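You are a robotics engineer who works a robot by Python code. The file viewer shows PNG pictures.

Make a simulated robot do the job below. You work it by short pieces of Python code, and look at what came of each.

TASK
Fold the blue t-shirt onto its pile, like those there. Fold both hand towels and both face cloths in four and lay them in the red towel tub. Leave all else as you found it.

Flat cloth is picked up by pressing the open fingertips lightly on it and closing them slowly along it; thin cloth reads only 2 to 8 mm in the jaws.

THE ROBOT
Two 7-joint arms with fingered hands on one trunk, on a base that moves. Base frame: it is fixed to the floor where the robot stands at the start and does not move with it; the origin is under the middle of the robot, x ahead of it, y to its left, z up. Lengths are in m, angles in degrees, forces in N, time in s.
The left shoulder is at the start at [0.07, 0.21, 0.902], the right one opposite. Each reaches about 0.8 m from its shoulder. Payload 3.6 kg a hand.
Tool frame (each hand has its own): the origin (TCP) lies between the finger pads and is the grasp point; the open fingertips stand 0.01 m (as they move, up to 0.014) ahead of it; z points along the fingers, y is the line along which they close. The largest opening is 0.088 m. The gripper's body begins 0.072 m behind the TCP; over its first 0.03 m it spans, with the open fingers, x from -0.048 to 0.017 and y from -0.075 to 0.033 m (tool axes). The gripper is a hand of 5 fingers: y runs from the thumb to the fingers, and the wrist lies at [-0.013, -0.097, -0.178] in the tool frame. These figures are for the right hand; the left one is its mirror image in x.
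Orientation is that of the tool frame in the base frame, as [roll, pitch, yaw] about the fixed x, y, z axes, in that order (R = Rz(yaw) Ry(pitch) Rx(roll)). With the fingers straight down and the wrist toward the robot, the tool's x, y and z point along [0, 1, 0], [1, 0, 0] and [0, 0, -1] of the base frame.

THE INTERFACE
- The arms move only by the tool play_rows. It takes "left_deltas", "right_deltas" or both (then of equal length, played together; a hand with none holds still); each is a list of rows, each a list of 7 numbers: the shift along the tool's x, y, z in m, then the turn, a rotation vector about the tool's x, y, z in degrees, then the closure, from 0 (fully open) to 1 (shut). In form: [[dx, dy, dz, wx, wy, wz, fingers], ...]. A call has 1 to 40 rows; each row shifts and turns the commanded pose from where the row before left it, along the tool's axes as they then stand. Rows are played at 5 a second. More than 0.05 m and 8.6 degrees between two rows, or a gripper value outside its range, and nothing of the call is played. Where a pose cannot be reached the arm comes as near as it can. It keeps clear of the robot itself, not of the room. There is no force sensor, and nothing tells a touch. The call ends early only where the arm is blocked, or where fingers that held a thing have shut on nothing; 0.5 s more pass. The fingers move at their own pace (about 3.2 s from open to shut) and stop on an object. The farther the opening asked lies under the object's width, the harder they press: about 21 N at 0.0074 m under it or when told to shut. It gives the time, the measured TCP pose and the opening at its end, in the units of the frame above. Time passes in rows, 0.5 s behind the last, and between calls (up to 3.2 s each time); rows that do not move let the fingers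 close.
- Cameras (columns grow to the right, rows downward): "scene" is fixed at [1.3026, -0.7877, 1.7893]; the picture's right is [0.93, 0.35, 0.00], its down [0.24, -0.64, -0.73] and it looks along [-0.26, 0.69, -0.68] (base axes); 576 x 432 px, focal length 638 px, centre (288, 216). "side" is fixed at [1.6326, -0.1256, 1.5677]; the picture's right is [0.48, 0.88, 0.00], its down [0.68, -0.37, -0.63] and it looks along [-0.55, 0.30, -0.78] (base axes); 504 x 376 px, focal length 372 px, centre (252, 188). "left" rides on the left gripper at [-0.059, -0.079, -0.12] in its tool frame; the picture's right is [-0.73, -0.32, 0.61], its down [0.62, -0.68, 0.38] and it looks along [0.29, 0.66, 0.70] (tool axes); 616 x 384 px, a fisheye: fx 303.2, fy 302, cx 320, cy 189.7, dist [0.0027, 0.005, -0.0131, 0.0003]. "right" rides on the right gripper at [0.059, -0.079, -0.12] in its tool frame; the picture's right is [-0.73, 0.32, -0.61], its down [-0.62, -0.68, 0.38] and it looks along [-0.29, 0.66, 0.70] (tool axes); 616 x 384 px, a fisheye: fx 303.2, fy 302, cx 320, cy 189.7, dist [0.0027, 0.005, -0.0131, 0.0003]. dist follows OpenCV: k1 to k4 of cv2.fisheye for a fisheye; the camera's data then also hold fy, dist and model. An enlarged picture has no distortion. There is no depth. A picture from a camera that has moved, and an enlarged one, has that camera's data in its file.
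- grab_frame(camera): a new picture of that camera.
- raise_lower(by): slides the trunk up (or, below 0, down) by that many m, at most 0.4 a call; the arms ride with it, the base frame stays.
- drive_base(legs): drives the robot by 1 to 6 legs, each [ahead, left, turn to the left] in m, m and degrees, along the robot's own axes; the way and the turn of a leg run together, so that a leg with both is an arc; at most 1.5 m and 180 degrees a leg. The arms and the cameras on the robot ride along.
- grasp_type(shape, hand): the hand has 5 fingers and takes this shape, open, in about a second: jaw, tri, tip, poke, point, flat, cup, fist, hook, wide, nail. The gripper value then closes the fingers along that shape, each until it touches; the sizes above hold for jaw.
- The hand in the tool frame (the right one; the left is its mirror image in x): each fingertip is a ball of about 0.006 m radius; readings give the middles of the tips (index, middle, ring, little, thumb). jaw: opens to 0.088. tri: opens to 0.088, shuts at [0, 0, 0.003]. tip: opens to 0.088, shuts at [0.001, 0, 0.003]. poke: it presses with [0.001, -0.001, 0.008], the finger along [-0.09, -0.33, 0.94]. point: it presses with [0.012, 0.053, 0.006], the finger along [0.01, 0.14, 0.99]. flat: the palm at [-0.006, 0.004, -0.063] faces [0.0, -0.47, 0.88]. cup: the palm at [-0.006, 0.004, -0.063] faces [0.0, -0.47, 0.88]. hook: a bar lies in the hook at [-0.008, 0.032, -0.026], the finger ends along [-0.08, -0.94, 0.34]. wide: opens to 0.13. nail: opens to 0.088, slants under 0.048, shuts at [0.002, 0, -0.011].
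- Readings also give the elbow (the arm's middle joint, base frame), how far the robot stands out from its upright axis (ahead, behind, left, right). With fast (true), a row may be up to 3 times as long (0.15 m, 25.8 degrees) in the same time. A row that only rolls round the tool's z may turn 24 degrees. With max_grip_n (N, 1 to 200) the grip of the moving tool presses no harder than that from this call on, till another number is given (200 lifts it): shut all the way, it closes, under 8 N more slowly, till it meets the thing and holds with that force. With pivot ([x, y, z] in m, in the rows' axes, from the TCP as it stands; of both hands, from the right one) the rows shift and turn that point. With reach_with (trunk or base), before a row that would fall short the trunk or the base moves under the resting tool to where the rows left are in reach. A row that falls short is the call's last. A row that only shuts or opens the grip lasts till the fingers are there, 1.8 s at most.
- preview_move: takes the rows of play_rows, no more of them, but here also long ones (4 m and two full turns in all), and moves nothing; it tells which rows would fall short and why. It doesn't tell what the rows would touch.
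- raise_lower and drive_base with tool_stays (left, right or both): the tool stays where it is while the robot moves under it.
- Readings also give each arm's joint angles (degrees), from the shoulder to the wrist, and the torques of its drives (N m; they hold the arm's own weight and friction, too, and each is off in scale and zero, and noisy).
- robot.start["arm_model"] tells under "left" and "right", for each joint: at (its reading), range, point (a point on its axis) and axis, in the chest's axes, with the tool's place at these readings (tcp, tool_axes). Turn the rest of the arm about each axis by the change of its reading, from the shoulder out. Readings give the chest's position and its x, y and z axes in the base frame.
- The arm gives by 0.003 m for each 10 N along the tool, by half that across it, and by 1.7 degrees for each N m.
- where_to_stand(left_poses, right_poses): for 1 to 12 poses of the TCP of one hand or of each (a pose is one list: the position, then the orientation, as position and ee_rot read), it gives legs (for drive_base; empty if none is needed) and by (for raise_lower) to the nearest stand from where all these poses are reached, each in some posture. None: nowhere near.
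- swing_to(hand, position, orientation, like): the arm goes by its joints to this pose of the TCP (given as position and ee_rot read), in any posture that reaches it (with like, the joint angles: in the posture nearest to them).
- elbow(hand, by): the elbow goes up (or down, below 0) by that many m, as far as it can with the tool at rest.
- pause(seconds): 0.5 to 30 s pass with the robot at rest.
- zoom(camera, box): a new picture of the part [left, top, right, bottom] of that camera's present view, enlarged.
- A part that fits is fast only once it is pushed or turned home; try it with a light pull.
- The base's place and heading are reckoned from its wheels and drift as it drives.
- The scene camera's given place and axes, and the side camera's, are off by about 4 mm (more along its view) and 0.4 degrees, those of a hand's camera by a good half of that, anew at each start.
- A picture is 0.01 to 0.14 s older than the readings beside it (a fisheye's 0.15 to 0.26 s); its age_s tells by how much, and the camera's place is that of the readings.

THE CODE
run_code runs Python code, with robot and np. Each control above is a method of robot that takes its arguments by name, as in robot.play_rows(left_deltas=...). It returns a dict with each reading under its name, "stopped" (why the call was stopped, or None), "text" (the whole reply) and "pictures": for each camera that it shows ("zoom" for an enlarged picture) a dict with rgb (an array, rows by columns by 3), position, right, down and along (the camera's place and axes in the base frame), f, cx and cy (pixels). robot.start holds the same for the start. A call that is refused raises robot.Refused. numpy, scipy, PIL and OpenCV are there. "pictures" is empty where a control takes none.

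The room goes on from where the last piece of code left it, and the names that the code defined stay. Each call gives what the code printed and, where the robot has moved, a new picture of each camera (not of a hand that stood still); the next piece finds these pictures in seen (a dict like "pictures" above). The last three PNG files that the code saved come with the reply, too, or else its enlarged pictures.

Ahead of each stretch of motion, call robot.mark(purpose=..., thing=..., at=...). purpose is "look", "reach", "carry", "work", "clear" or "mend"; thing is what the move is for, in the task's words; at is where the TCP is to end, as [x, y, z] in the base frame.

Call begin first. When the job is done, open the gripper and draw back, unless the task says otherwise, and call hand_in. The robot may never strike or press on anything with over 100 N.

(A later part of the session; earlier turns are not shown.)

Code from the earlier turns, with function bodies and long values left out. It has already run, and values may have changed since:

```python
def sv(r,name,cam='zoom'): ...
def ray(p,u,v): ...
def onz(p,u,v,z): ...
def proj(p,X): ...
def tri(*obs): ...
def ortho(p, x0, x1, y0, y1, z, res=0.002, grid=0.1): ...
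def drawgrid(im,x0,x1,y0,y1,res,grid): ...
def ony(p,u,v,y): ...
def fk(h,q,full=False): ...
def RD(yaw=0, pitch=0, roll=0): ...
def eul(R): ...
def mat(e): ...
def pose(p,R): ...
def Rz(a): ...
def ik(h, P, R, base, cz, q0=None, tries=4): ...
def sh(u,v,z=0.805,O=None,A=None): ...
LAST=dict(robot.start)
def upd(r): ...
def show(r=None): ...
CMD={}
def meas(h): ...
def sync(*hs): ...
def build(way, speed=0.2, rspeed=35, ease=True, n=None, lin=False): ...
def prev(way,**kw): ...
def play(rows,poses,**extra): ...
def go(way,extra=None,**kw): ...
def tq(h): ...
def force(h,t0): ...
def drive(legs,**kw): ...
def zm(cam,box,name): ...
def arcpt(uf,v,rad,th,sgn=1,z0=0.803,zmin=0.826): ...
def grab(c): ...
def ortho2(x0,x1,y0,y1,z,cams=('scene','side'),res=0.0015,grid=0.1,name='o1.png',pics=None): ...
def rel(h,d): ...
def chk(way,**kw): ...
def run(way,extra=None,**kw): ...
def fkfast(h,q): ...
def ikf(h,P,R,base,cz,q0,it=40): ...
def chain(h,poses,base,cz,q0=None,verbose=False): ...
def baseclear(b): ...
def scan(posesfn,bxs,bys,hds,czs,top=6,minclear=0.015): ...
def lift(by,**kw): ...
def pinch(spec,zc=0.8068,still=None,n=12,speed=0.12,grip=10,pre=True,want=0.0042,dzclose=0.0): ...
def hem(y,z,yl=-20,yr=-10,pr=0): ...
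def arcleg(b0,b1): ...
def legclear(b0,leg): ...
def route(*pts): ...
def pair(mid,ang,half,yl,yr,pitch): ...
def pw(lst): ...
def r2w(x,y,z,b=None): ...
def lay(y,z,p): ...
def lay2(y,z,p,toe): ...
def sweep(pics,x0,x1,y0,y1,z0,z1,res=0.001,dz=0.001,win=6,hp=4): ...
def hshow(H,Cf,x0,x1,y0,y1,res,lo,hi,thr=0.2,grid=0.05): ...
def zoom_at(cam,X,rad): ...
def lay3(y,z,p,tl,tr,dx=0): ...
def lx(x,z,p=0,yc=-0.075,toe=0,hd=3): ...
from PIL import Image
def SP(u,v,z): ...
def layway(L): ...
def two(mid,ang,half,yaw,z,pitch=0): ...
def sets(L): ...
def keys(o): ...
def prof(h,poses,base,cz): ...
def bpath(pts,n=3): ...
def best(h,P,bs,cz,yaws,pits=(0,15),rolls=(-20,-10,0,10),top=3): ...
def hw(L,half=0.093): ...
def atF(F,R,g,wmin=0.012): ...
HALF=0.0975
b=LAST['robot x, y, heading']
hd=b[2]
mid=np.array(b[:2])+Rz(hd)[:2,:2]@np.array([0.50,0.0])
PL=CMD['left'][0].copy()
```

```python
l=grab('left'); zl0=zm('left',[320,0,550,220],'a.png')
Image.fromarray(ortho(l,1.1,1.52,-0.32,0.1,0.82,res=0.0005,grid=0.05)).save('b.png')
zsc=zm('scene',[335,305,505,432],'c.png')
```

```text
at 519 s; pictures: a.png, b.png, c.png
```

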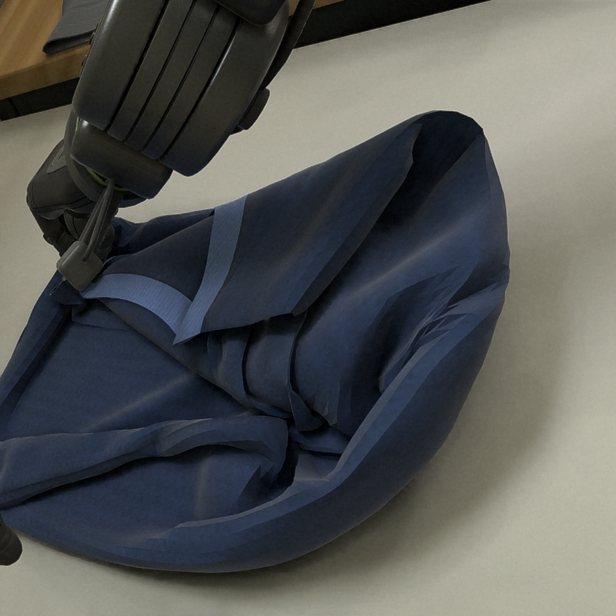

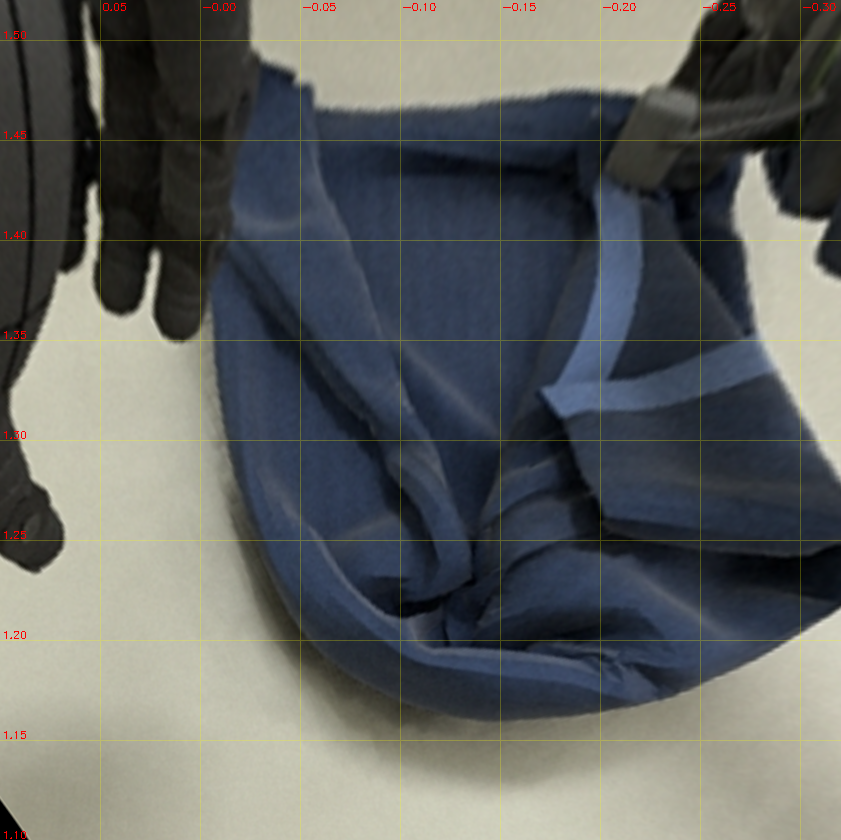

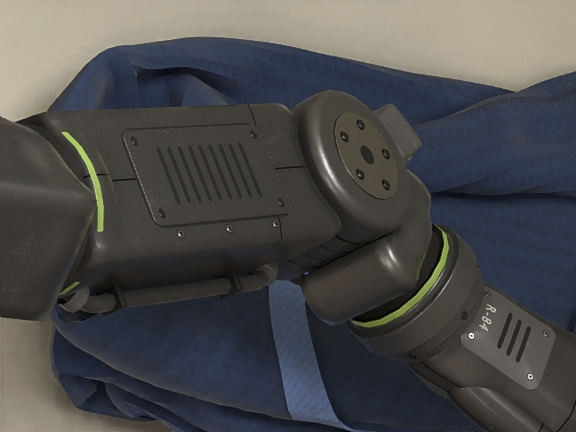

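```python
PR=CMD['right'][0].copy()
run({'right':[(PR+[0.016,0,0.0],RD(-8,20),0.62)]},n=6,ease=False)
run({'right':[(PR+[0.036,0,0.004],RD(-6,24),None),(PR+[0.04,-0.005,0.05],RD(-5,22),None),((1.36,-0.31,0.96),RD(10,5),0.45),((1.24,-0.33,0.97),RD(25,-5),0.45)]},speed=0.15)
ortho2(1.05,1.55,-0.35,0.12,0.81,name='c.png',res=0.0007,grid=0.05)
zsi=zm('side',[100,230,295,376],'a.png'); zsc=zm('scene',[335,295,545,432],'b.png')
```

```text
t 520.6 err mm {'right': [1.1, -0.7, 2.7]} w 0.0476 0.0359
t 524.3 err mm {'right': [0.3, -1.3, -0.8]} w 0.0476 0.0472
at 524 s; pictures: scene, right, side, c.png, a.png, b.png
```

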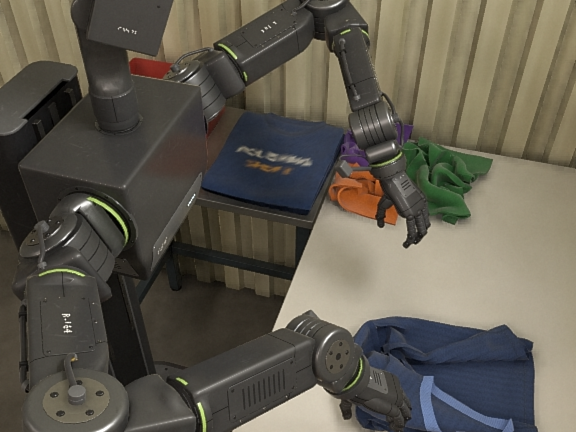

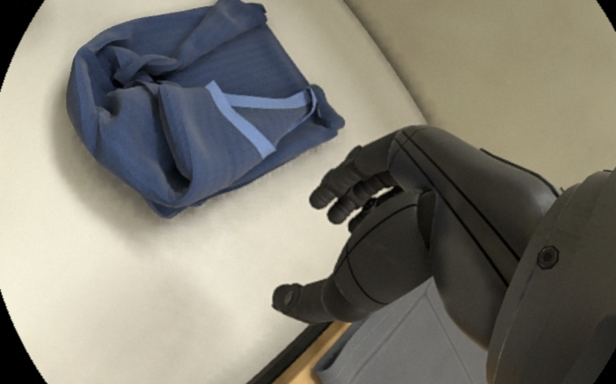

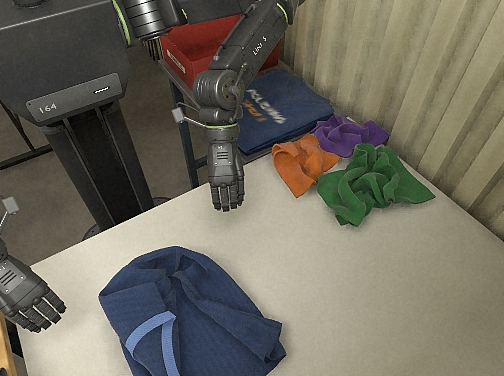

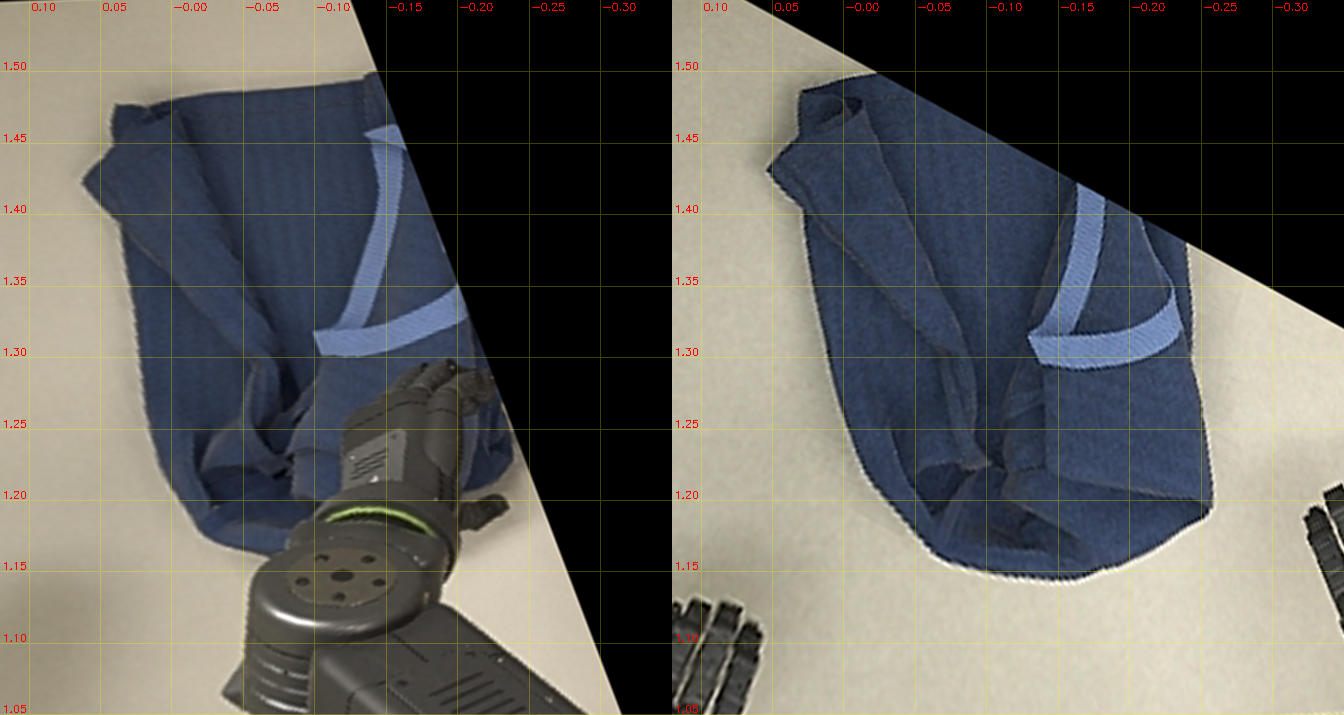

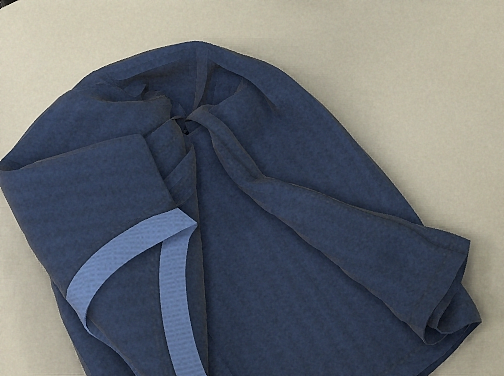

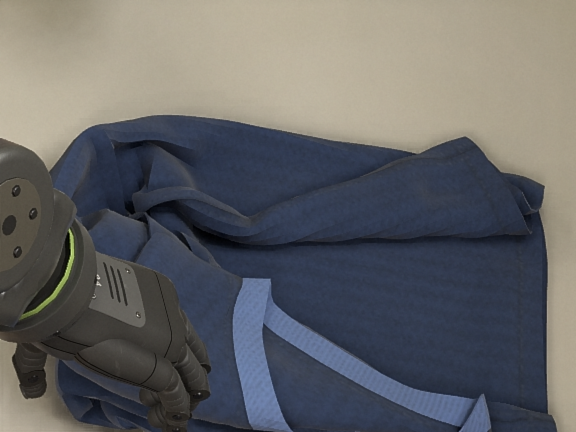

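```python
zl0=zm('left',[320,0,550,220],'a.png'); zr0=zm('right',[50,0,290,230],'b.png')
l=grab('left'); r=grab('right')
print('side/scene tip',tri((zsi,197,222),(zsc,270,279)),'corner',tri((zsi,469,240),(zsc,466,137)))
```

```text
side/scene tip (array([ 1.3219, -0.1255,  0.8416]), [0.0058, 0.0058]) corner (array([1.4264, 0.0564, 0.8128]), [0.0054, 0.0054])
at 524 s; pictures: a.png, b.png
```

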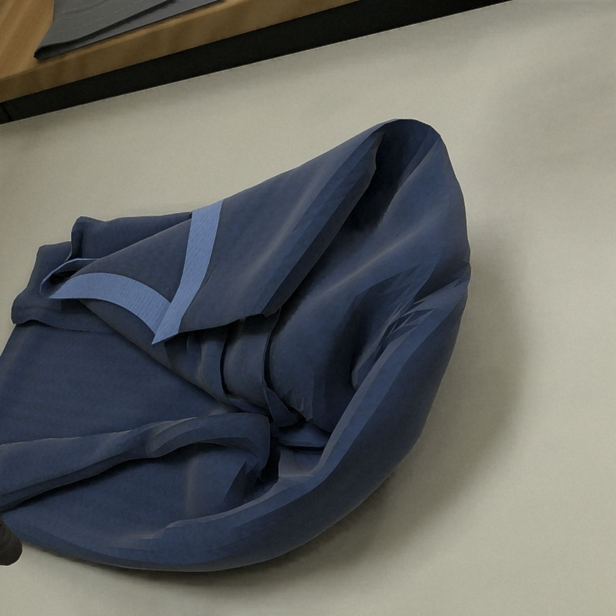

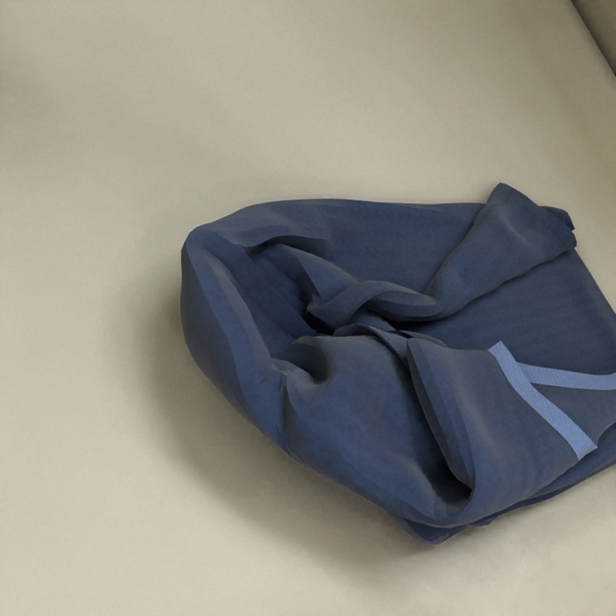

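```python
print('tip',tri((zl0,153,345),(zr0,501,342)))
print('tip base',tri((zl0,178,333),(zr0,489,351)))
print('sh corner',tri((zl0,264,315),(zr0,409,338)))
print('sh corner side',onz(zsi,143,135,0.865))
print('loop top',tri((zl0,408,119),(zr0,445,528)))
print('hem corner',onz(zr0,501,183,0.813),onz(zr0,576,245,0.82))
print('R hem corner',onz(r,345,123,0.805),onz(zl0,38,248,0.805))
print('R collar tip',tri((zl0,48,297),(r,301,120)))
```

```text
tip (array([ 1.3199, -0.1532,  0.8463]), [0.0, 0.0])
tip base (array([ 1.3045, -0.1613,  0.8507]), [0.0001, 0.0001])
sh corner (array([ 1.2466, -0.1628,  0.8768]), [0.0011, 0.0011])
sh corner side [ 1.2524 -0.1401  0.865 ]
loop top (array([ 1.2205, -0.2669,  0.8819]), [0.0074, 0.0074])
hem corner [1.4347 0.0319 0.813 ] [ 1.4776 -0.0412  0.82  ]
R hem corner [ 1.5258 -0.2412  0.805 ] [ 1.5305 -0.2538  0.805 ]
R collar tip (array([ 1.4747, -0.2068,  0.7937]), [0.0132, 0.0132])
at 524 s; pictures: none, as the robot has not moved
```

```python
for b in [(0.82,-0.1,2),(0.86,-0.1,2),(0.86,-0.1,-8)]:
  for cz in [1.1,1.17]:
    b=np.array(b)
    print(b,cz,'L',prof('left',[((1.43,0.03,0.812),RD(45)),((1.47,-0.09,0.83),RD(10)),((1.268,-0.168,0.858),RD(60)),((1.268,-0.168,0.858),RD(45)),((1.49,-0.01,0.84),RD(-20)),((1.5,-0.03,0.81),RD(2,-15))],b,cz),
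      'R',prof('right',[((1.268,-0.168,0.858),RD(60)),((1.268,-0.168,0.858),RD(75)),((1.49,-0.01,0.84),RD(-10)),((1.51,-0.22,0.81),RD(2,-15))],b,cz))
```

```text
[ 0.82 -0.1   2.  ] 1.1 L [12, 22, 0, 3, 37, 12] R [16, -46, 11, 23]
[ 0.82 -0.1   2.  ] 1.17 L [13, 24, -3, 3, 38, -2] R [22, -44, -1, 10]
[ 0.86 -0.1   2.  ] 1.1 L [11, 21, -3, 2, 36, 24] R [14, -18, 16, 27]
[ 0.86 -0.1   2.  ] 1.17 L [11, 21, -5, 1, 37, 27] R [18, 6, 15, 30]
[ 0.86 -0.1  -8.  ] 1.1 L [8, 19, 6, 9, 35, 24] R [20, -39, -5, 24]
[ 0.86 -0.1  -8.  ] 1.17 L [9, 19, 5, 7, 36, 27] R [25, -31, -39, 11]
at 524 s; pictures: none, as the robot has not moved
```

```python
robot.mark(purpose='mend',thing='blue t-shirt, hem flap and left shoulder',at=[1.44,0.025,0.815])
drive(route([0.775,-0.11,2],[0.86,-0.1,2]))
print(meas('left')[0],meas('right')[0])
run({'left':[((1.44,0.028,0.87),RD(48),0.6)],'right':[((1.27,-0.17,0.93),RD(58),0.55)]},speed=0.15)
l=grab('left'); r=grab('right')
Image.fromarray(ortho(l,1.35,1.55,-0.1,0.1,0.812,res=0.0003,grid=0.02)).save('a.png')
zr1=zm('right',[150,150,380,380],'b.png')
```

```text
leg [0.04  0.042 0.   ] clear 0.05
leg [0.085 0.007 0.   ] clear 0.021
drive -> [0.8637, -0.0998, 1.9] t 526.8 stopped None w 0.0476 0.0472
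[1.3223 0.0727 0.9907] [ 1.3616 -0.2782  0.97  ]
t 530.5 err mm {'left': [1.3, 0.4, -0.7], 'right': [0.5, 0.5, -0.2]} w 0.0359 0.0402
at 531 s; pictures: scene, right, left, side, a.png, b.png
```

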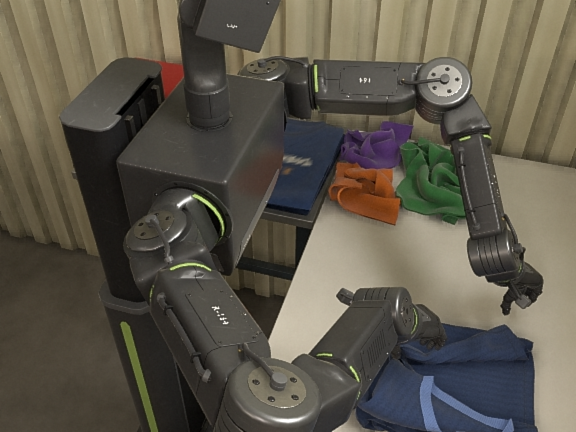

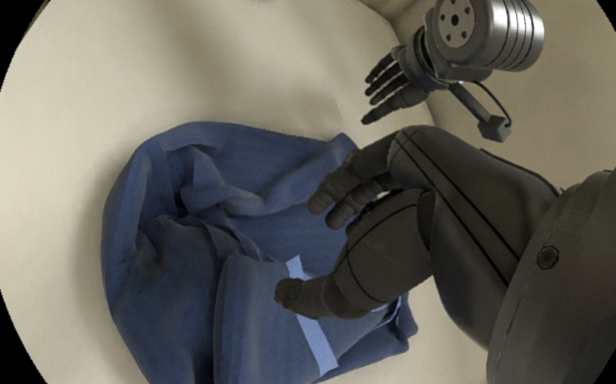

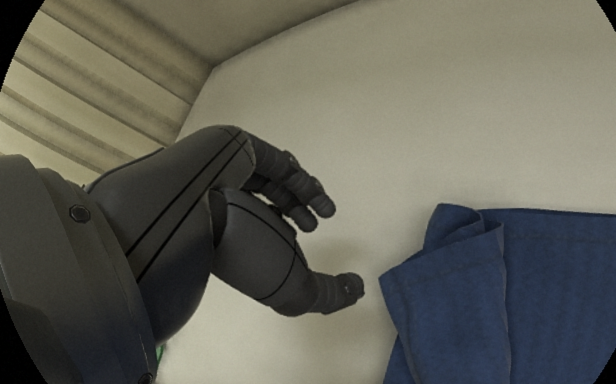

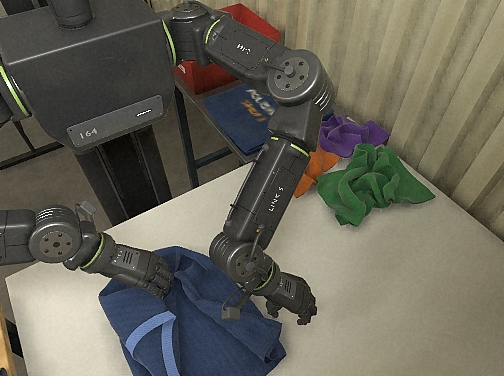

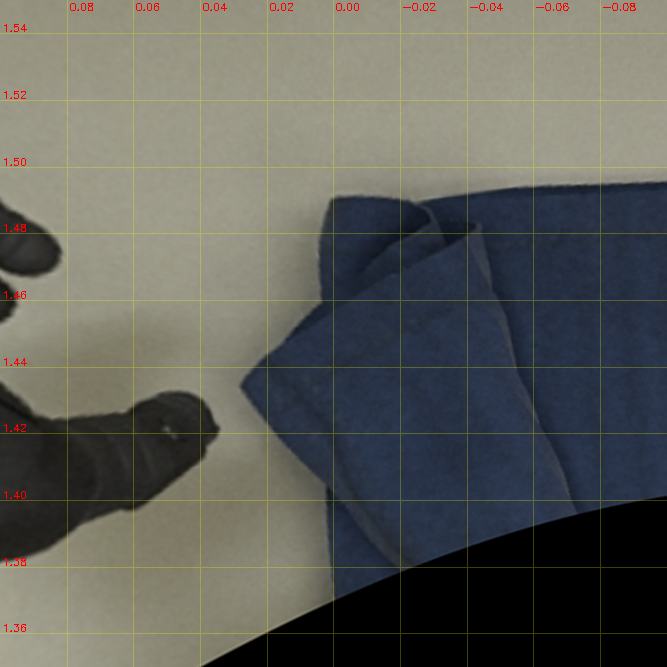

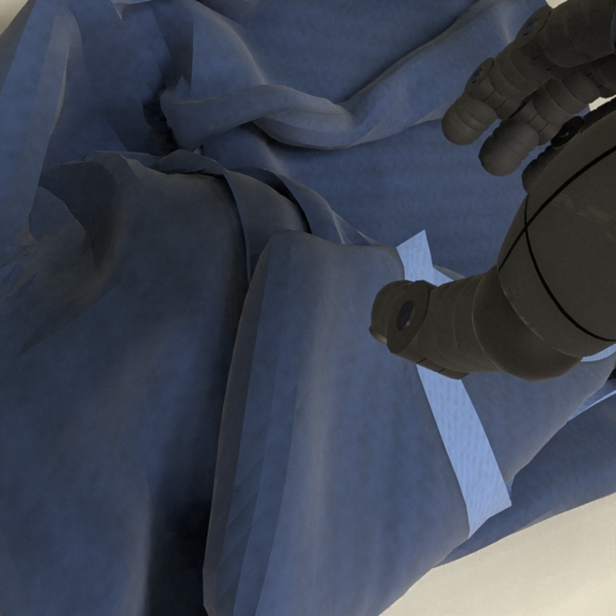

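```python
pinch({'left':((1.44,0.021),RD(55,-8))},zc=0.8095,still={'left':-1},grip=10,pre=False,n=9,want=0.003)
zm('left',[250,130,480,360],'a.png')
run({'left':[((1.435,0.0,0.845),RD(50,-3),None),((1.445,-0.035,0.868),RD(45,0),None)]},speed=0.09)
```

```text
t 532.0 err mm {'left': [0.6, 0.4, -0.8]} w 0.0359 0.0402
t 533.2 err mm {'left': [1.5, 1.7, 3.1]} w 0.0355 0.0402
press {'left': array([-0.1,  1.8,  7.7])}
t 535.7 err mm {'left': [0.4, 0.2, 0.2]} w 0.0074 0.0402
closed {'left': array([0.9, 0. , 0.6])}
left [1.4327, 0.0102, 0.8097] [[-0.0046, 0.0059, 0.0024], [0.0089, 0.007, 0.0023], [0.0227, 0.0047, 0.0], [0.0351, 0.0068, -0.0101], [0.0002, -0.0012, -0.0006]]
t 537.5 err mm {'left': [-1.1, 6.6, -2.6]} w 0.0 0.0402
STOPPED stopped in row 7 (left hand): the held thing left the tool; the commanded pose is now the measured one
Traceback (most recent call last):
  File "code167", line 3, in <module>
    run({'left':[((1.435,0.0,0.845),RD(50,-3),None),((1.445,-0.035,0.868),RD(45,0),None)]},speed=0.09)
    ~~~^^^^^^^^^^^^^^^^^^^^^^^^^^^^^^^^^^^^^^^^^^^^^^^^^^^^^^^^^^^^^^^^^^^^^^^^^^^^^^^^^^^^^^^^^^^^^^^
  File "code29", line 16, in run
    return play(rows,poses,**(extra or {}))
  File "code14", line 54, in play
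    print('STOPPED',r['stopped']); sync(*rows.keys()); raise RuntimeError(r['stopped'])
                                                       ^^^^^^^^^^^^^^^^^^^^^^^^^^^^^^^^
RuntimeError: stopped in row 7 (left hand): the held thing left the tool; the commanded pose is now the measured one
at 537 s; pictures: scene, left, side, a.png
```

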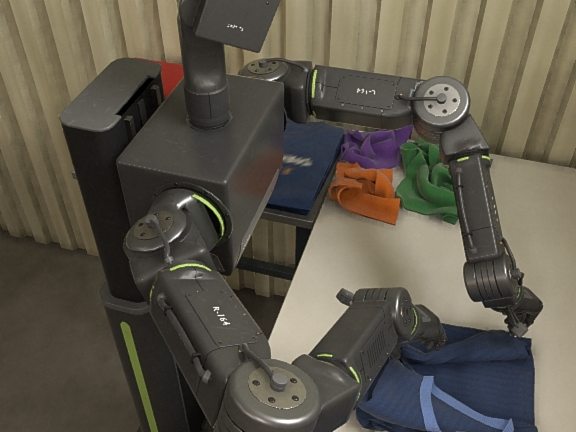

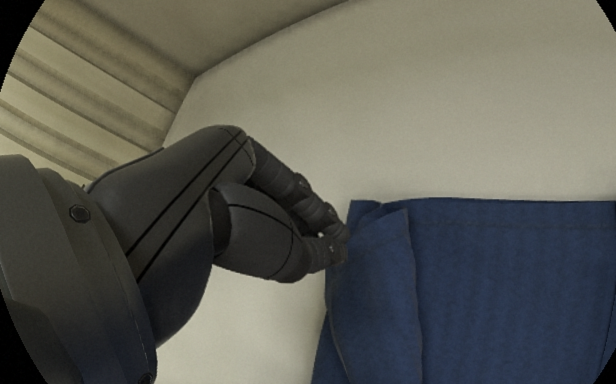

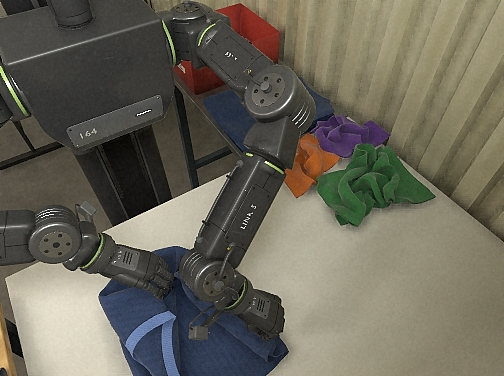

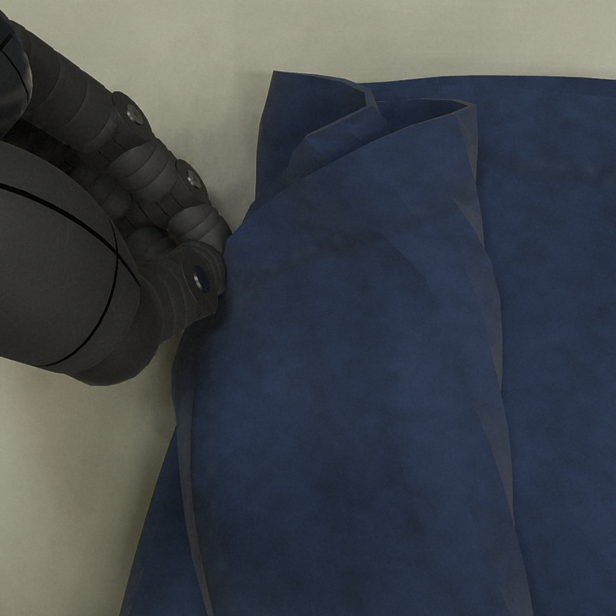

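```python
robot.mark(purpose='mend',thing='blue t-shirt, hem flap',at=[1.435,0.012,0.81])
Rl=RD(55,-13); d=np.array([np.cos(np.radians(55)),np.sin(np.radians(55))])
F0=np.array([1.453,0.039]); F1=F0-0.028*d
run({'left':[(atF((*F0,0.85),Rl,0.5),Rl,0.5),(atF((*F0,0.815),Rl,0.5),Rl,0.5)]},speed=0.1)
l=grab('left'); Image.fromarray(ortho(l,1.35,1.55,-0.1,0.1,0.812,res=0.0003,grid=0.02)).save('b.png')
T0=tq('left')
go({'left':[(atF((*F0,0.8015),Rl,0.5),None,None)]},n=3,ease=False); print(force('left',T0))
go({'left':[(atF((*(F0+F1)/2,0.8015),Rl,0.72),None,0.72),(atF((*F1,0.8015),Rl,1.0,0.006),None,1.0)]},n=10,ease=False,extra={'max_grip_n':10}); print(force('left',T0),LAST['left_fingertips'])
zm('left',[250,130,480,360],'a.png')
```

```text
t 540.4 err mm {'left': [0.3, 0.8, 0.4]} w 0.0421 0.0402
t 541.6 err mm {'left': [0.9, 1.0, 4.4]} w 0.0425 0.0402
[-0.1  1.9  9.2]
t 544.4 err mm {'left': [0.7, 1.7, 2.5]} w 0.0078 0.0402
[1.5 1.6 4.2] [[-0.0044, 0.0044, 0.0007], [0.0089, 0.0068, 0.0022], [0.0224, 0.0058, 0.0], [0.0365, 0.0075, -0.0099], [0.0003, -0.0007, -0.0005]]
at 545 s; pictures: scene, left, side, b.png, a.png
```

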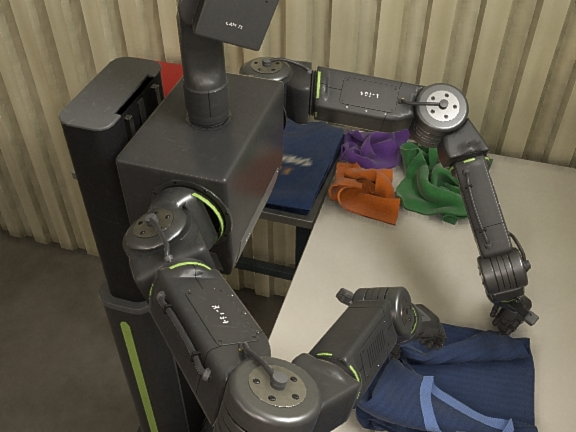

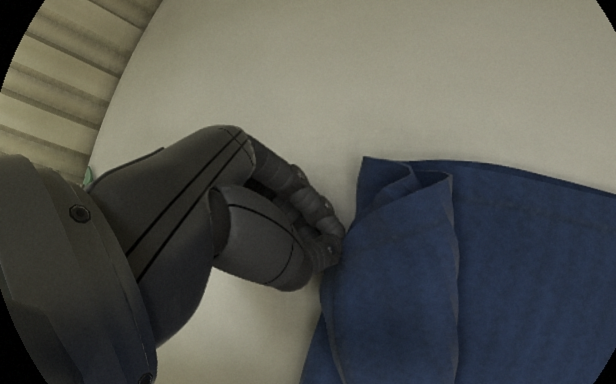

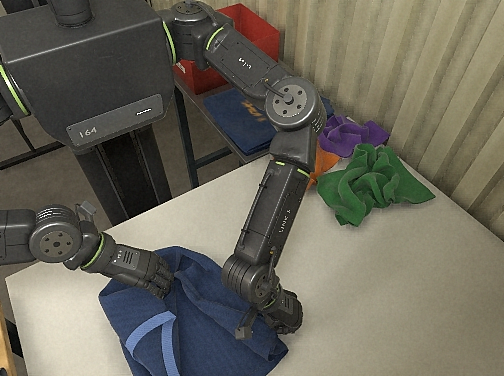

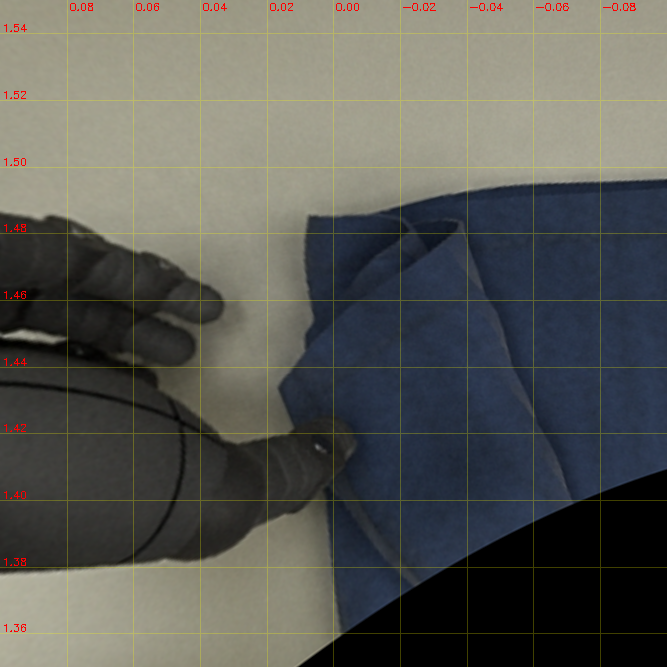

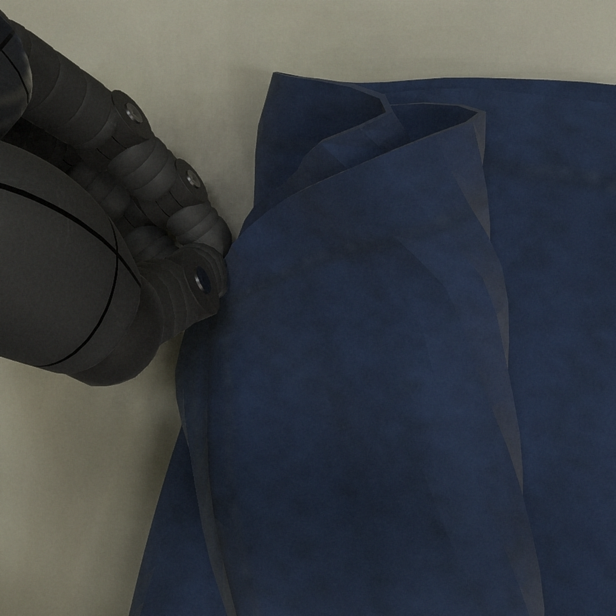

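```python
try:
    run({'left':[((1.432,0.004,0.835),RD(52,-8),None),((1.44,-0.03,0.862),RD(45,0),None)]},speed=0.07)
except RuntimeError as e: print(e)
print(LAST['left_fingertips'])
zm('left',[250,130,480,360],'a.png'); zm('scene',[440,290,560,400],'b.png')
```

```text
t 546.3 err mm {'left': [-3.7, 14.3, -6.6]} w 0.0 0.0402
STOPPED stopped in row 7 (left hand): the held thing left the tool; the commanded pose is now the measured one
stopped in row 7 (left hand): the held thing left the tool; the commanded pose is now the measured one
[[-0.0051, 0.0033, 0.0045], [0.009, 0.0024, 0.0053], [0.0228, 0.0011, 0.0], [0.0364, 0.003, -0.0116], [0.0017, -0.0033, 0.0038]]
at 547 s; pictures: scene, left, side, a.png, b.png
```

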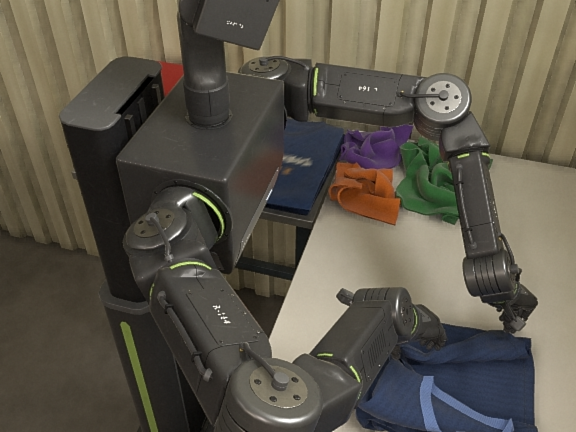

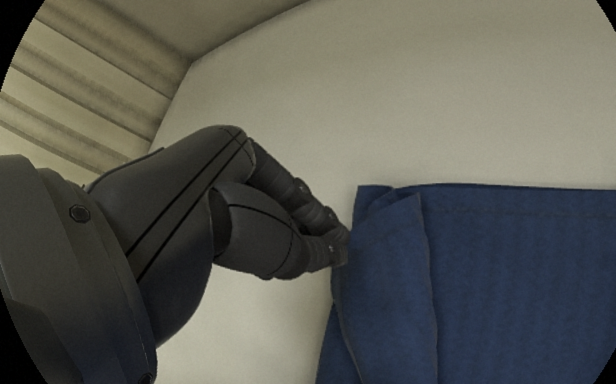

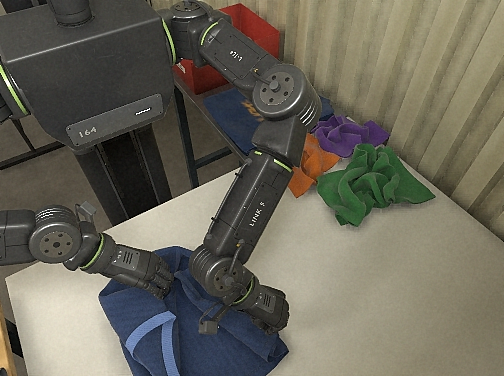

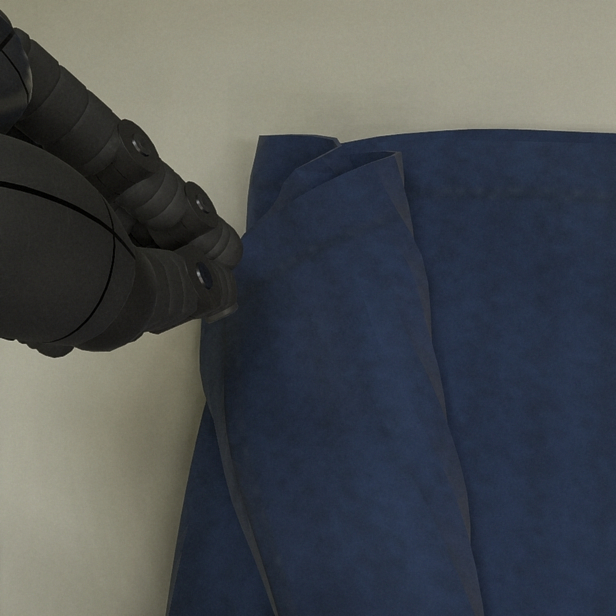

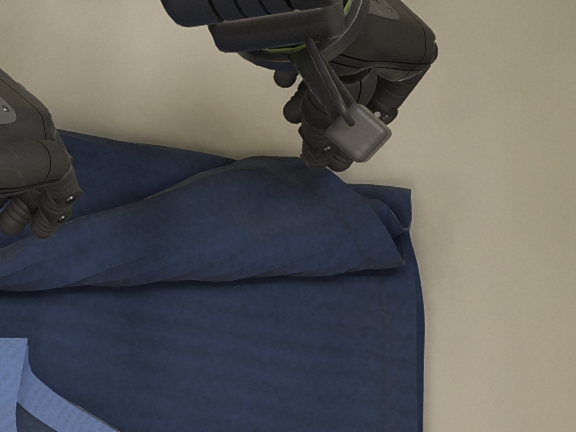

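```python
run({'left':[((1.448,0.004,0.845),RD(42,0),None),((1.448,0.0,0.8215),RD(40,0),None)]},speed=0.08)
run({'left':[((1.458,-0.05,0.8205),RD(35,0),None),((1.465,-0.1,0.82),RD(30,0),None)]},speed=0.08)
run({'left':[((1.467,-0.105,0.86),RD(25,0),None),((1.45,0.03,0.92),RD(10,0),0.7),((1.42,0.17,0.94),RD(-5,0),0.5)]},speed=0.16)
zm('scene',[400,300,560,420],'b.png'); zr1=zm('right',[150,150,380,380],'a.png')
print(tri((zr0,409,338),(zr1,272,233)),tri((zr0,501,342),(zr1,425,230)))
```

```text
t 550.9 err mm {'left': [-0.3, 0.2, -0.5]} w 0.0 0.0402
t 553.2 err mm {'left': [-0.1, -0.1, 0.3]} w 0.0 0.0402
t 556.6 err mm {'left': [0.1, 1.3, 0.1]} w 0.0433 0.0402
(array([ 1.2465, -0.163 ,  0.8777]), [0.0008, 0.0008]) (array([ 1.3219, -0.1515,  0.8439]), [0.0003, 0.0003])
at 557 s; pictures: scene, left, side, b.png, a.png
```

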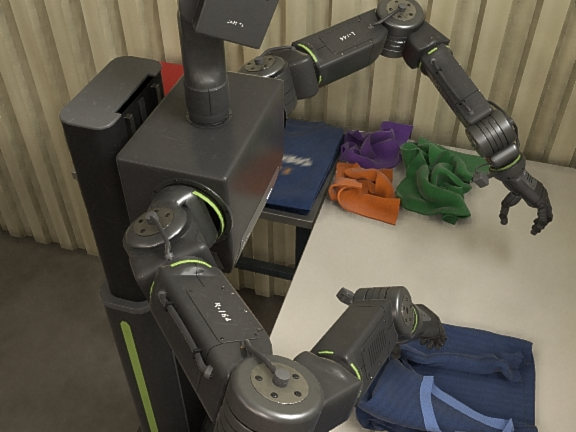

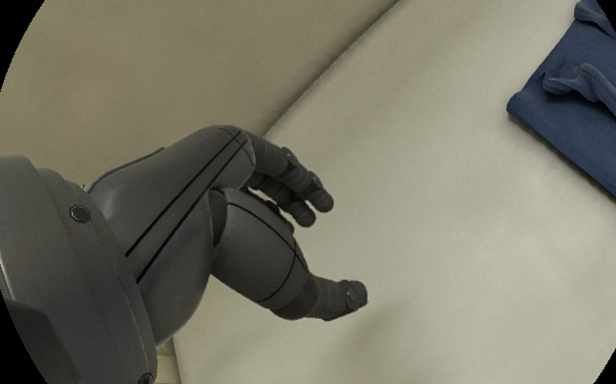

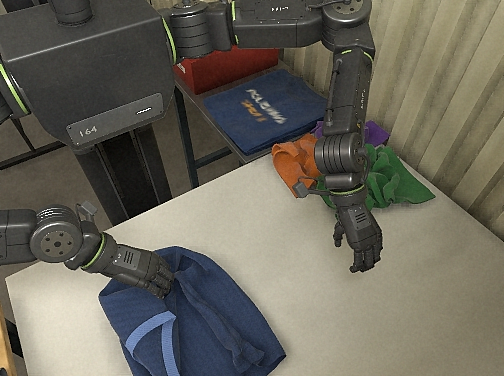

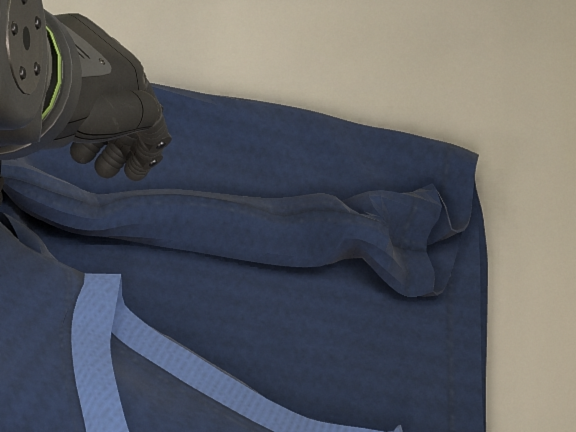

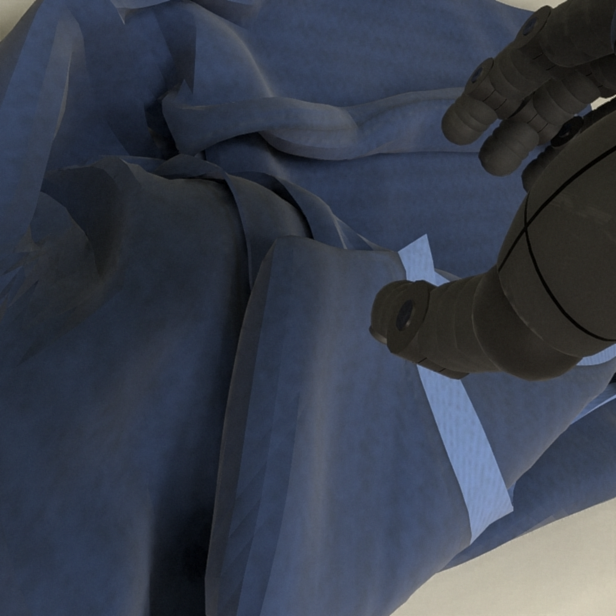

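```python
robot.mark(purpose='mend',thing='blue t-shirt, left shoulder',at=[1.258,-0.18,0.87])
Rr=RD(58,-28); P=np.array([1.266,-0.166,0.861])
run({'right':[(P+[0.003,0.005,0.035],Rr,0.5),(P,Rr,0.5)]},speed=0.08)
zm('right',[190,150,400,360],'b.png')
go({'right':[(P-Rr[:,1]*0.017,None,1.0)]},n=9,ease=False,extra={'max_grip_n':13})
zm('right',[190,150,400,360],'a.png'); print(LAST['right_fingertips'])
```

```text
t 559.7 err mm {'right': [0.5, 0.6, -0.7]} w 0.0433 0.0433
t 562.1 err mm {'right': [0.6, 0.5, -0.6]} w 0.0433 0.007
[[0.0031, 0.0064, 0.0024], [-0.009, 0.0082, 0.0019], [-0.0227, 0.0044, 0.0008], [-0.037, 0.0067, -0.0101], [0.0007, 0.0026, -0.0021]]
at 562 s; pictures: scene, right, side, b.png, a.png
```

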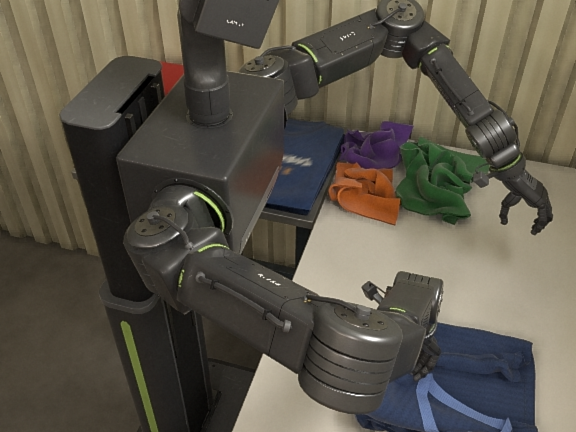

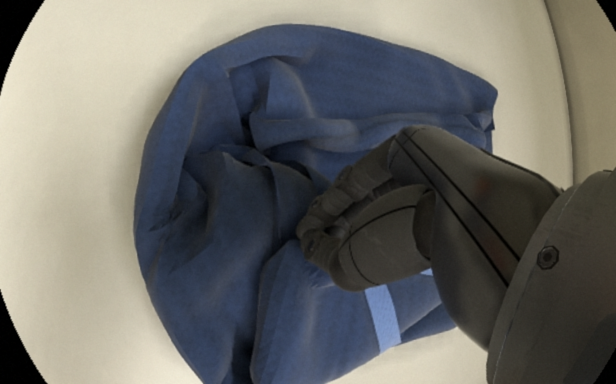

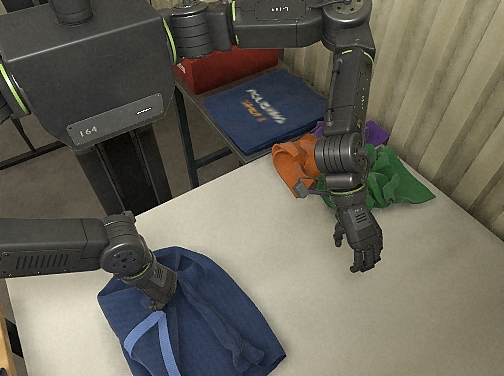

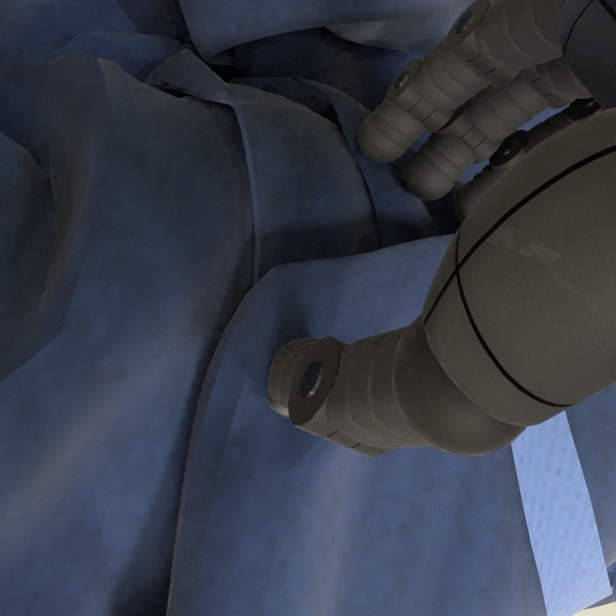

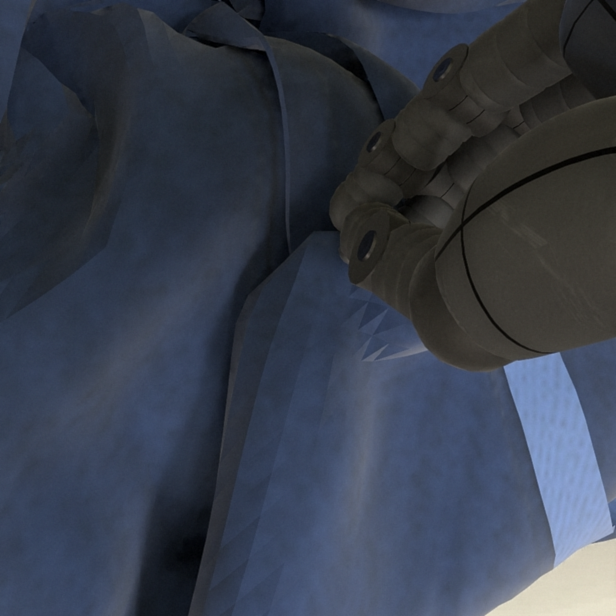

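```python
robot.mark(purpose='mend',thing='blue t-shirt, left shoulder',at=[1.47,-0.02,0.84])
try:
    run({'right':[((1.262,-0.16,0.905),RD(52,-22),None),((1.30,-0.08,0.945),RD(30,-12),None)],'left':[((1.42,0.19,0.945),None,None),((1.41,0.24,0.95),None,None)]},speed=0.1)
except RuntimeError as e: print(e)
zm('side',[100,200,295,376],'a.png')
```

```text
t 564.1 err mm {'right': [-5.9, -10.3, -1.9], 'left': [1.3, -3.2, -0.7]} w 0.0433 0.0
STOPPED stopped in row 8 (right hand): the held thing left the tool; the commanded pose is now the measured one
stopped in row 8 (right hand): the held thing left the tool; the commanded pose is now the measured one
at 564 s; pictures: scene, right, left, side, a.png
```

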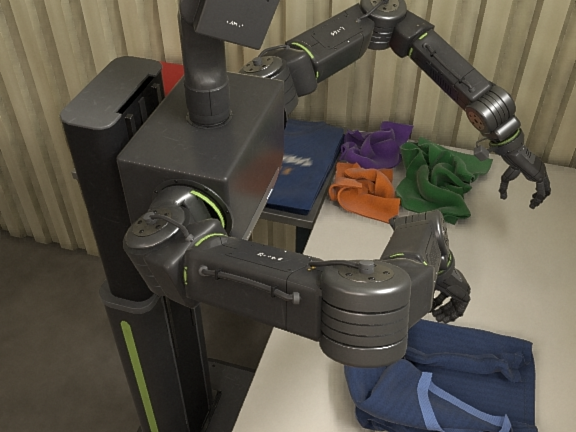

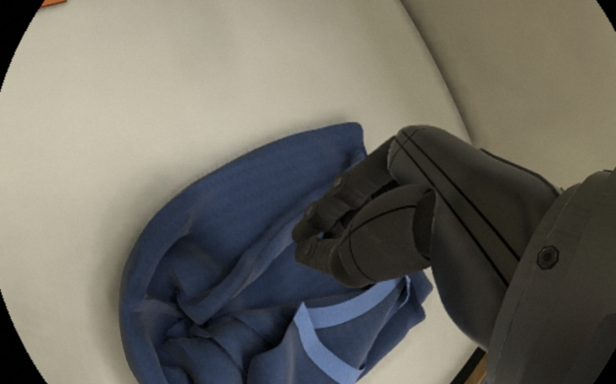

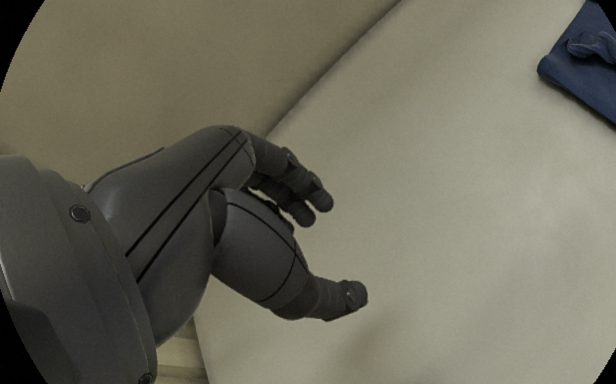

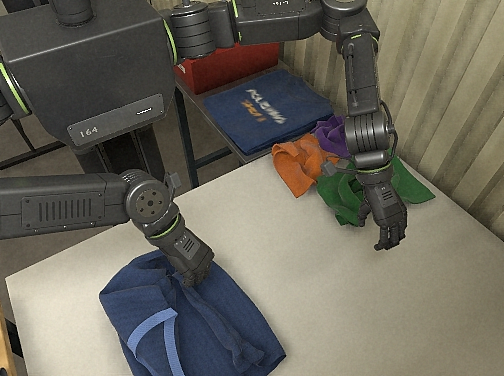

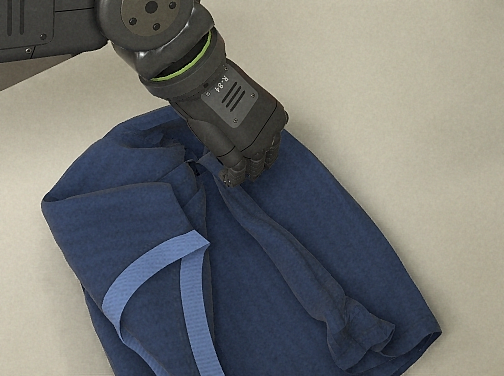

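```python
ra=grab('right'); za=zm('right',[170,250,370,384],'b.png')
run({'right':[((1.255,-0.17,0.925),RD(25,-8),0.42)]},speed=0.12)
rb=grab('right'); zb=zm('right',[130,170,344,384],'a.png')
```

```text
t 567.1 err mm {'right': [-0.5, -0.2, -0.2]} w 0.0433 0.0499
at 567 s; pictures: scene, right, side, b.png, a.png
```

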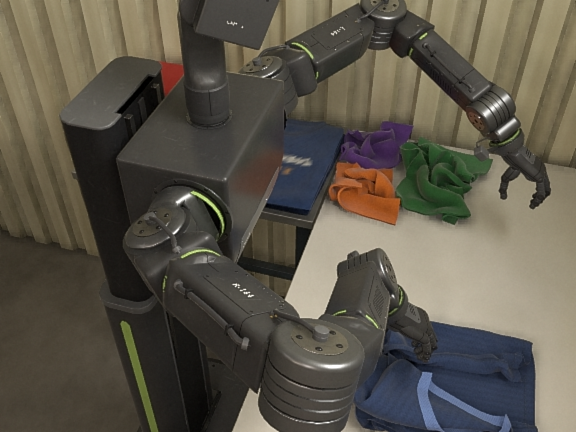

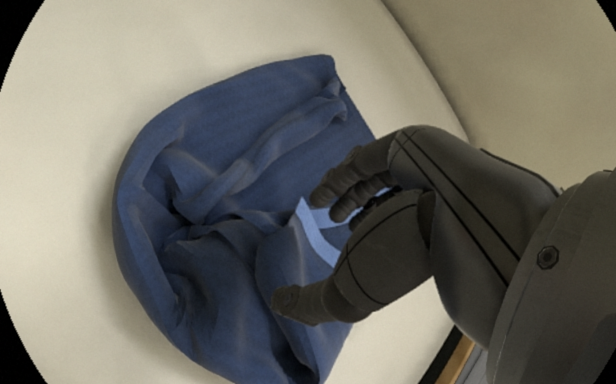

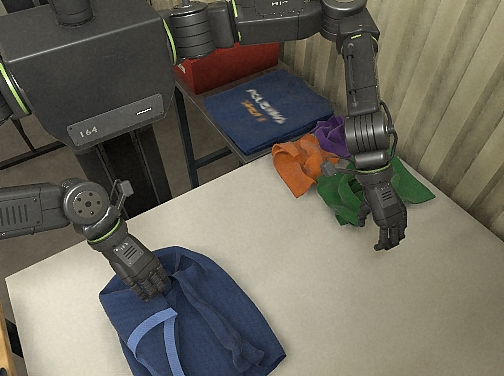

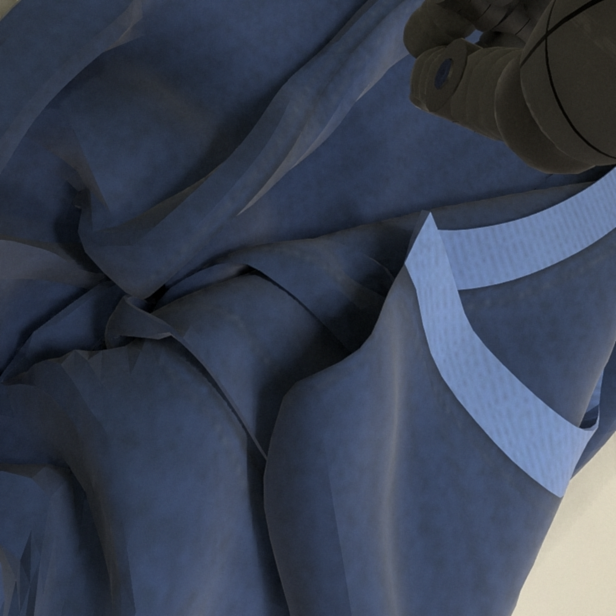

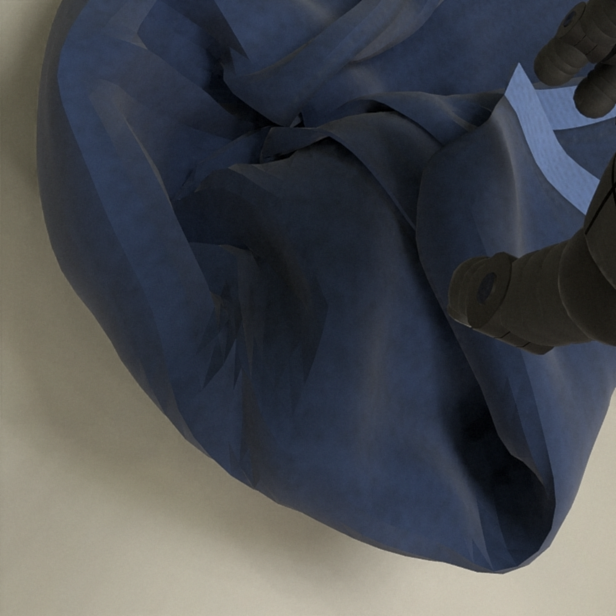

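```python
for nm,a,b in [('tip',(429,211),(519,62)),('tip base',(405,262),(506,92)),('notch',(360,350),(474,131)),('corner',(290,388),(432,155)),('seam meets',(266,460),(416,232))]:
    print(nm,tri((za,*a),(zb,*b)))
Image.fromarray(ortho(rb,1.17,1.37,-0.28,-0.08,0.86,res=0.0003,grid=0.02)).save('a.png')
```

```text
tip (array([ 1.3197, -0.1478,  0.8457]), [0.0003, 0.0003])
tip base (array([ 1.3029, -0.155 ,  0.8524]), [0.0003, 0.0003])
notch (array([ 1.2741, -0.16  ,  0.871 ]), [0.0011, 0.0011])
corner (array([ 1.2555, -0.1583,  0.8715]), [0.0006, 0.0006])
seam meets (array([ 1.2464, -0.1786,  0.8529]), [0.0002, 0.0002])
at 567 s; pictures: a.png
```

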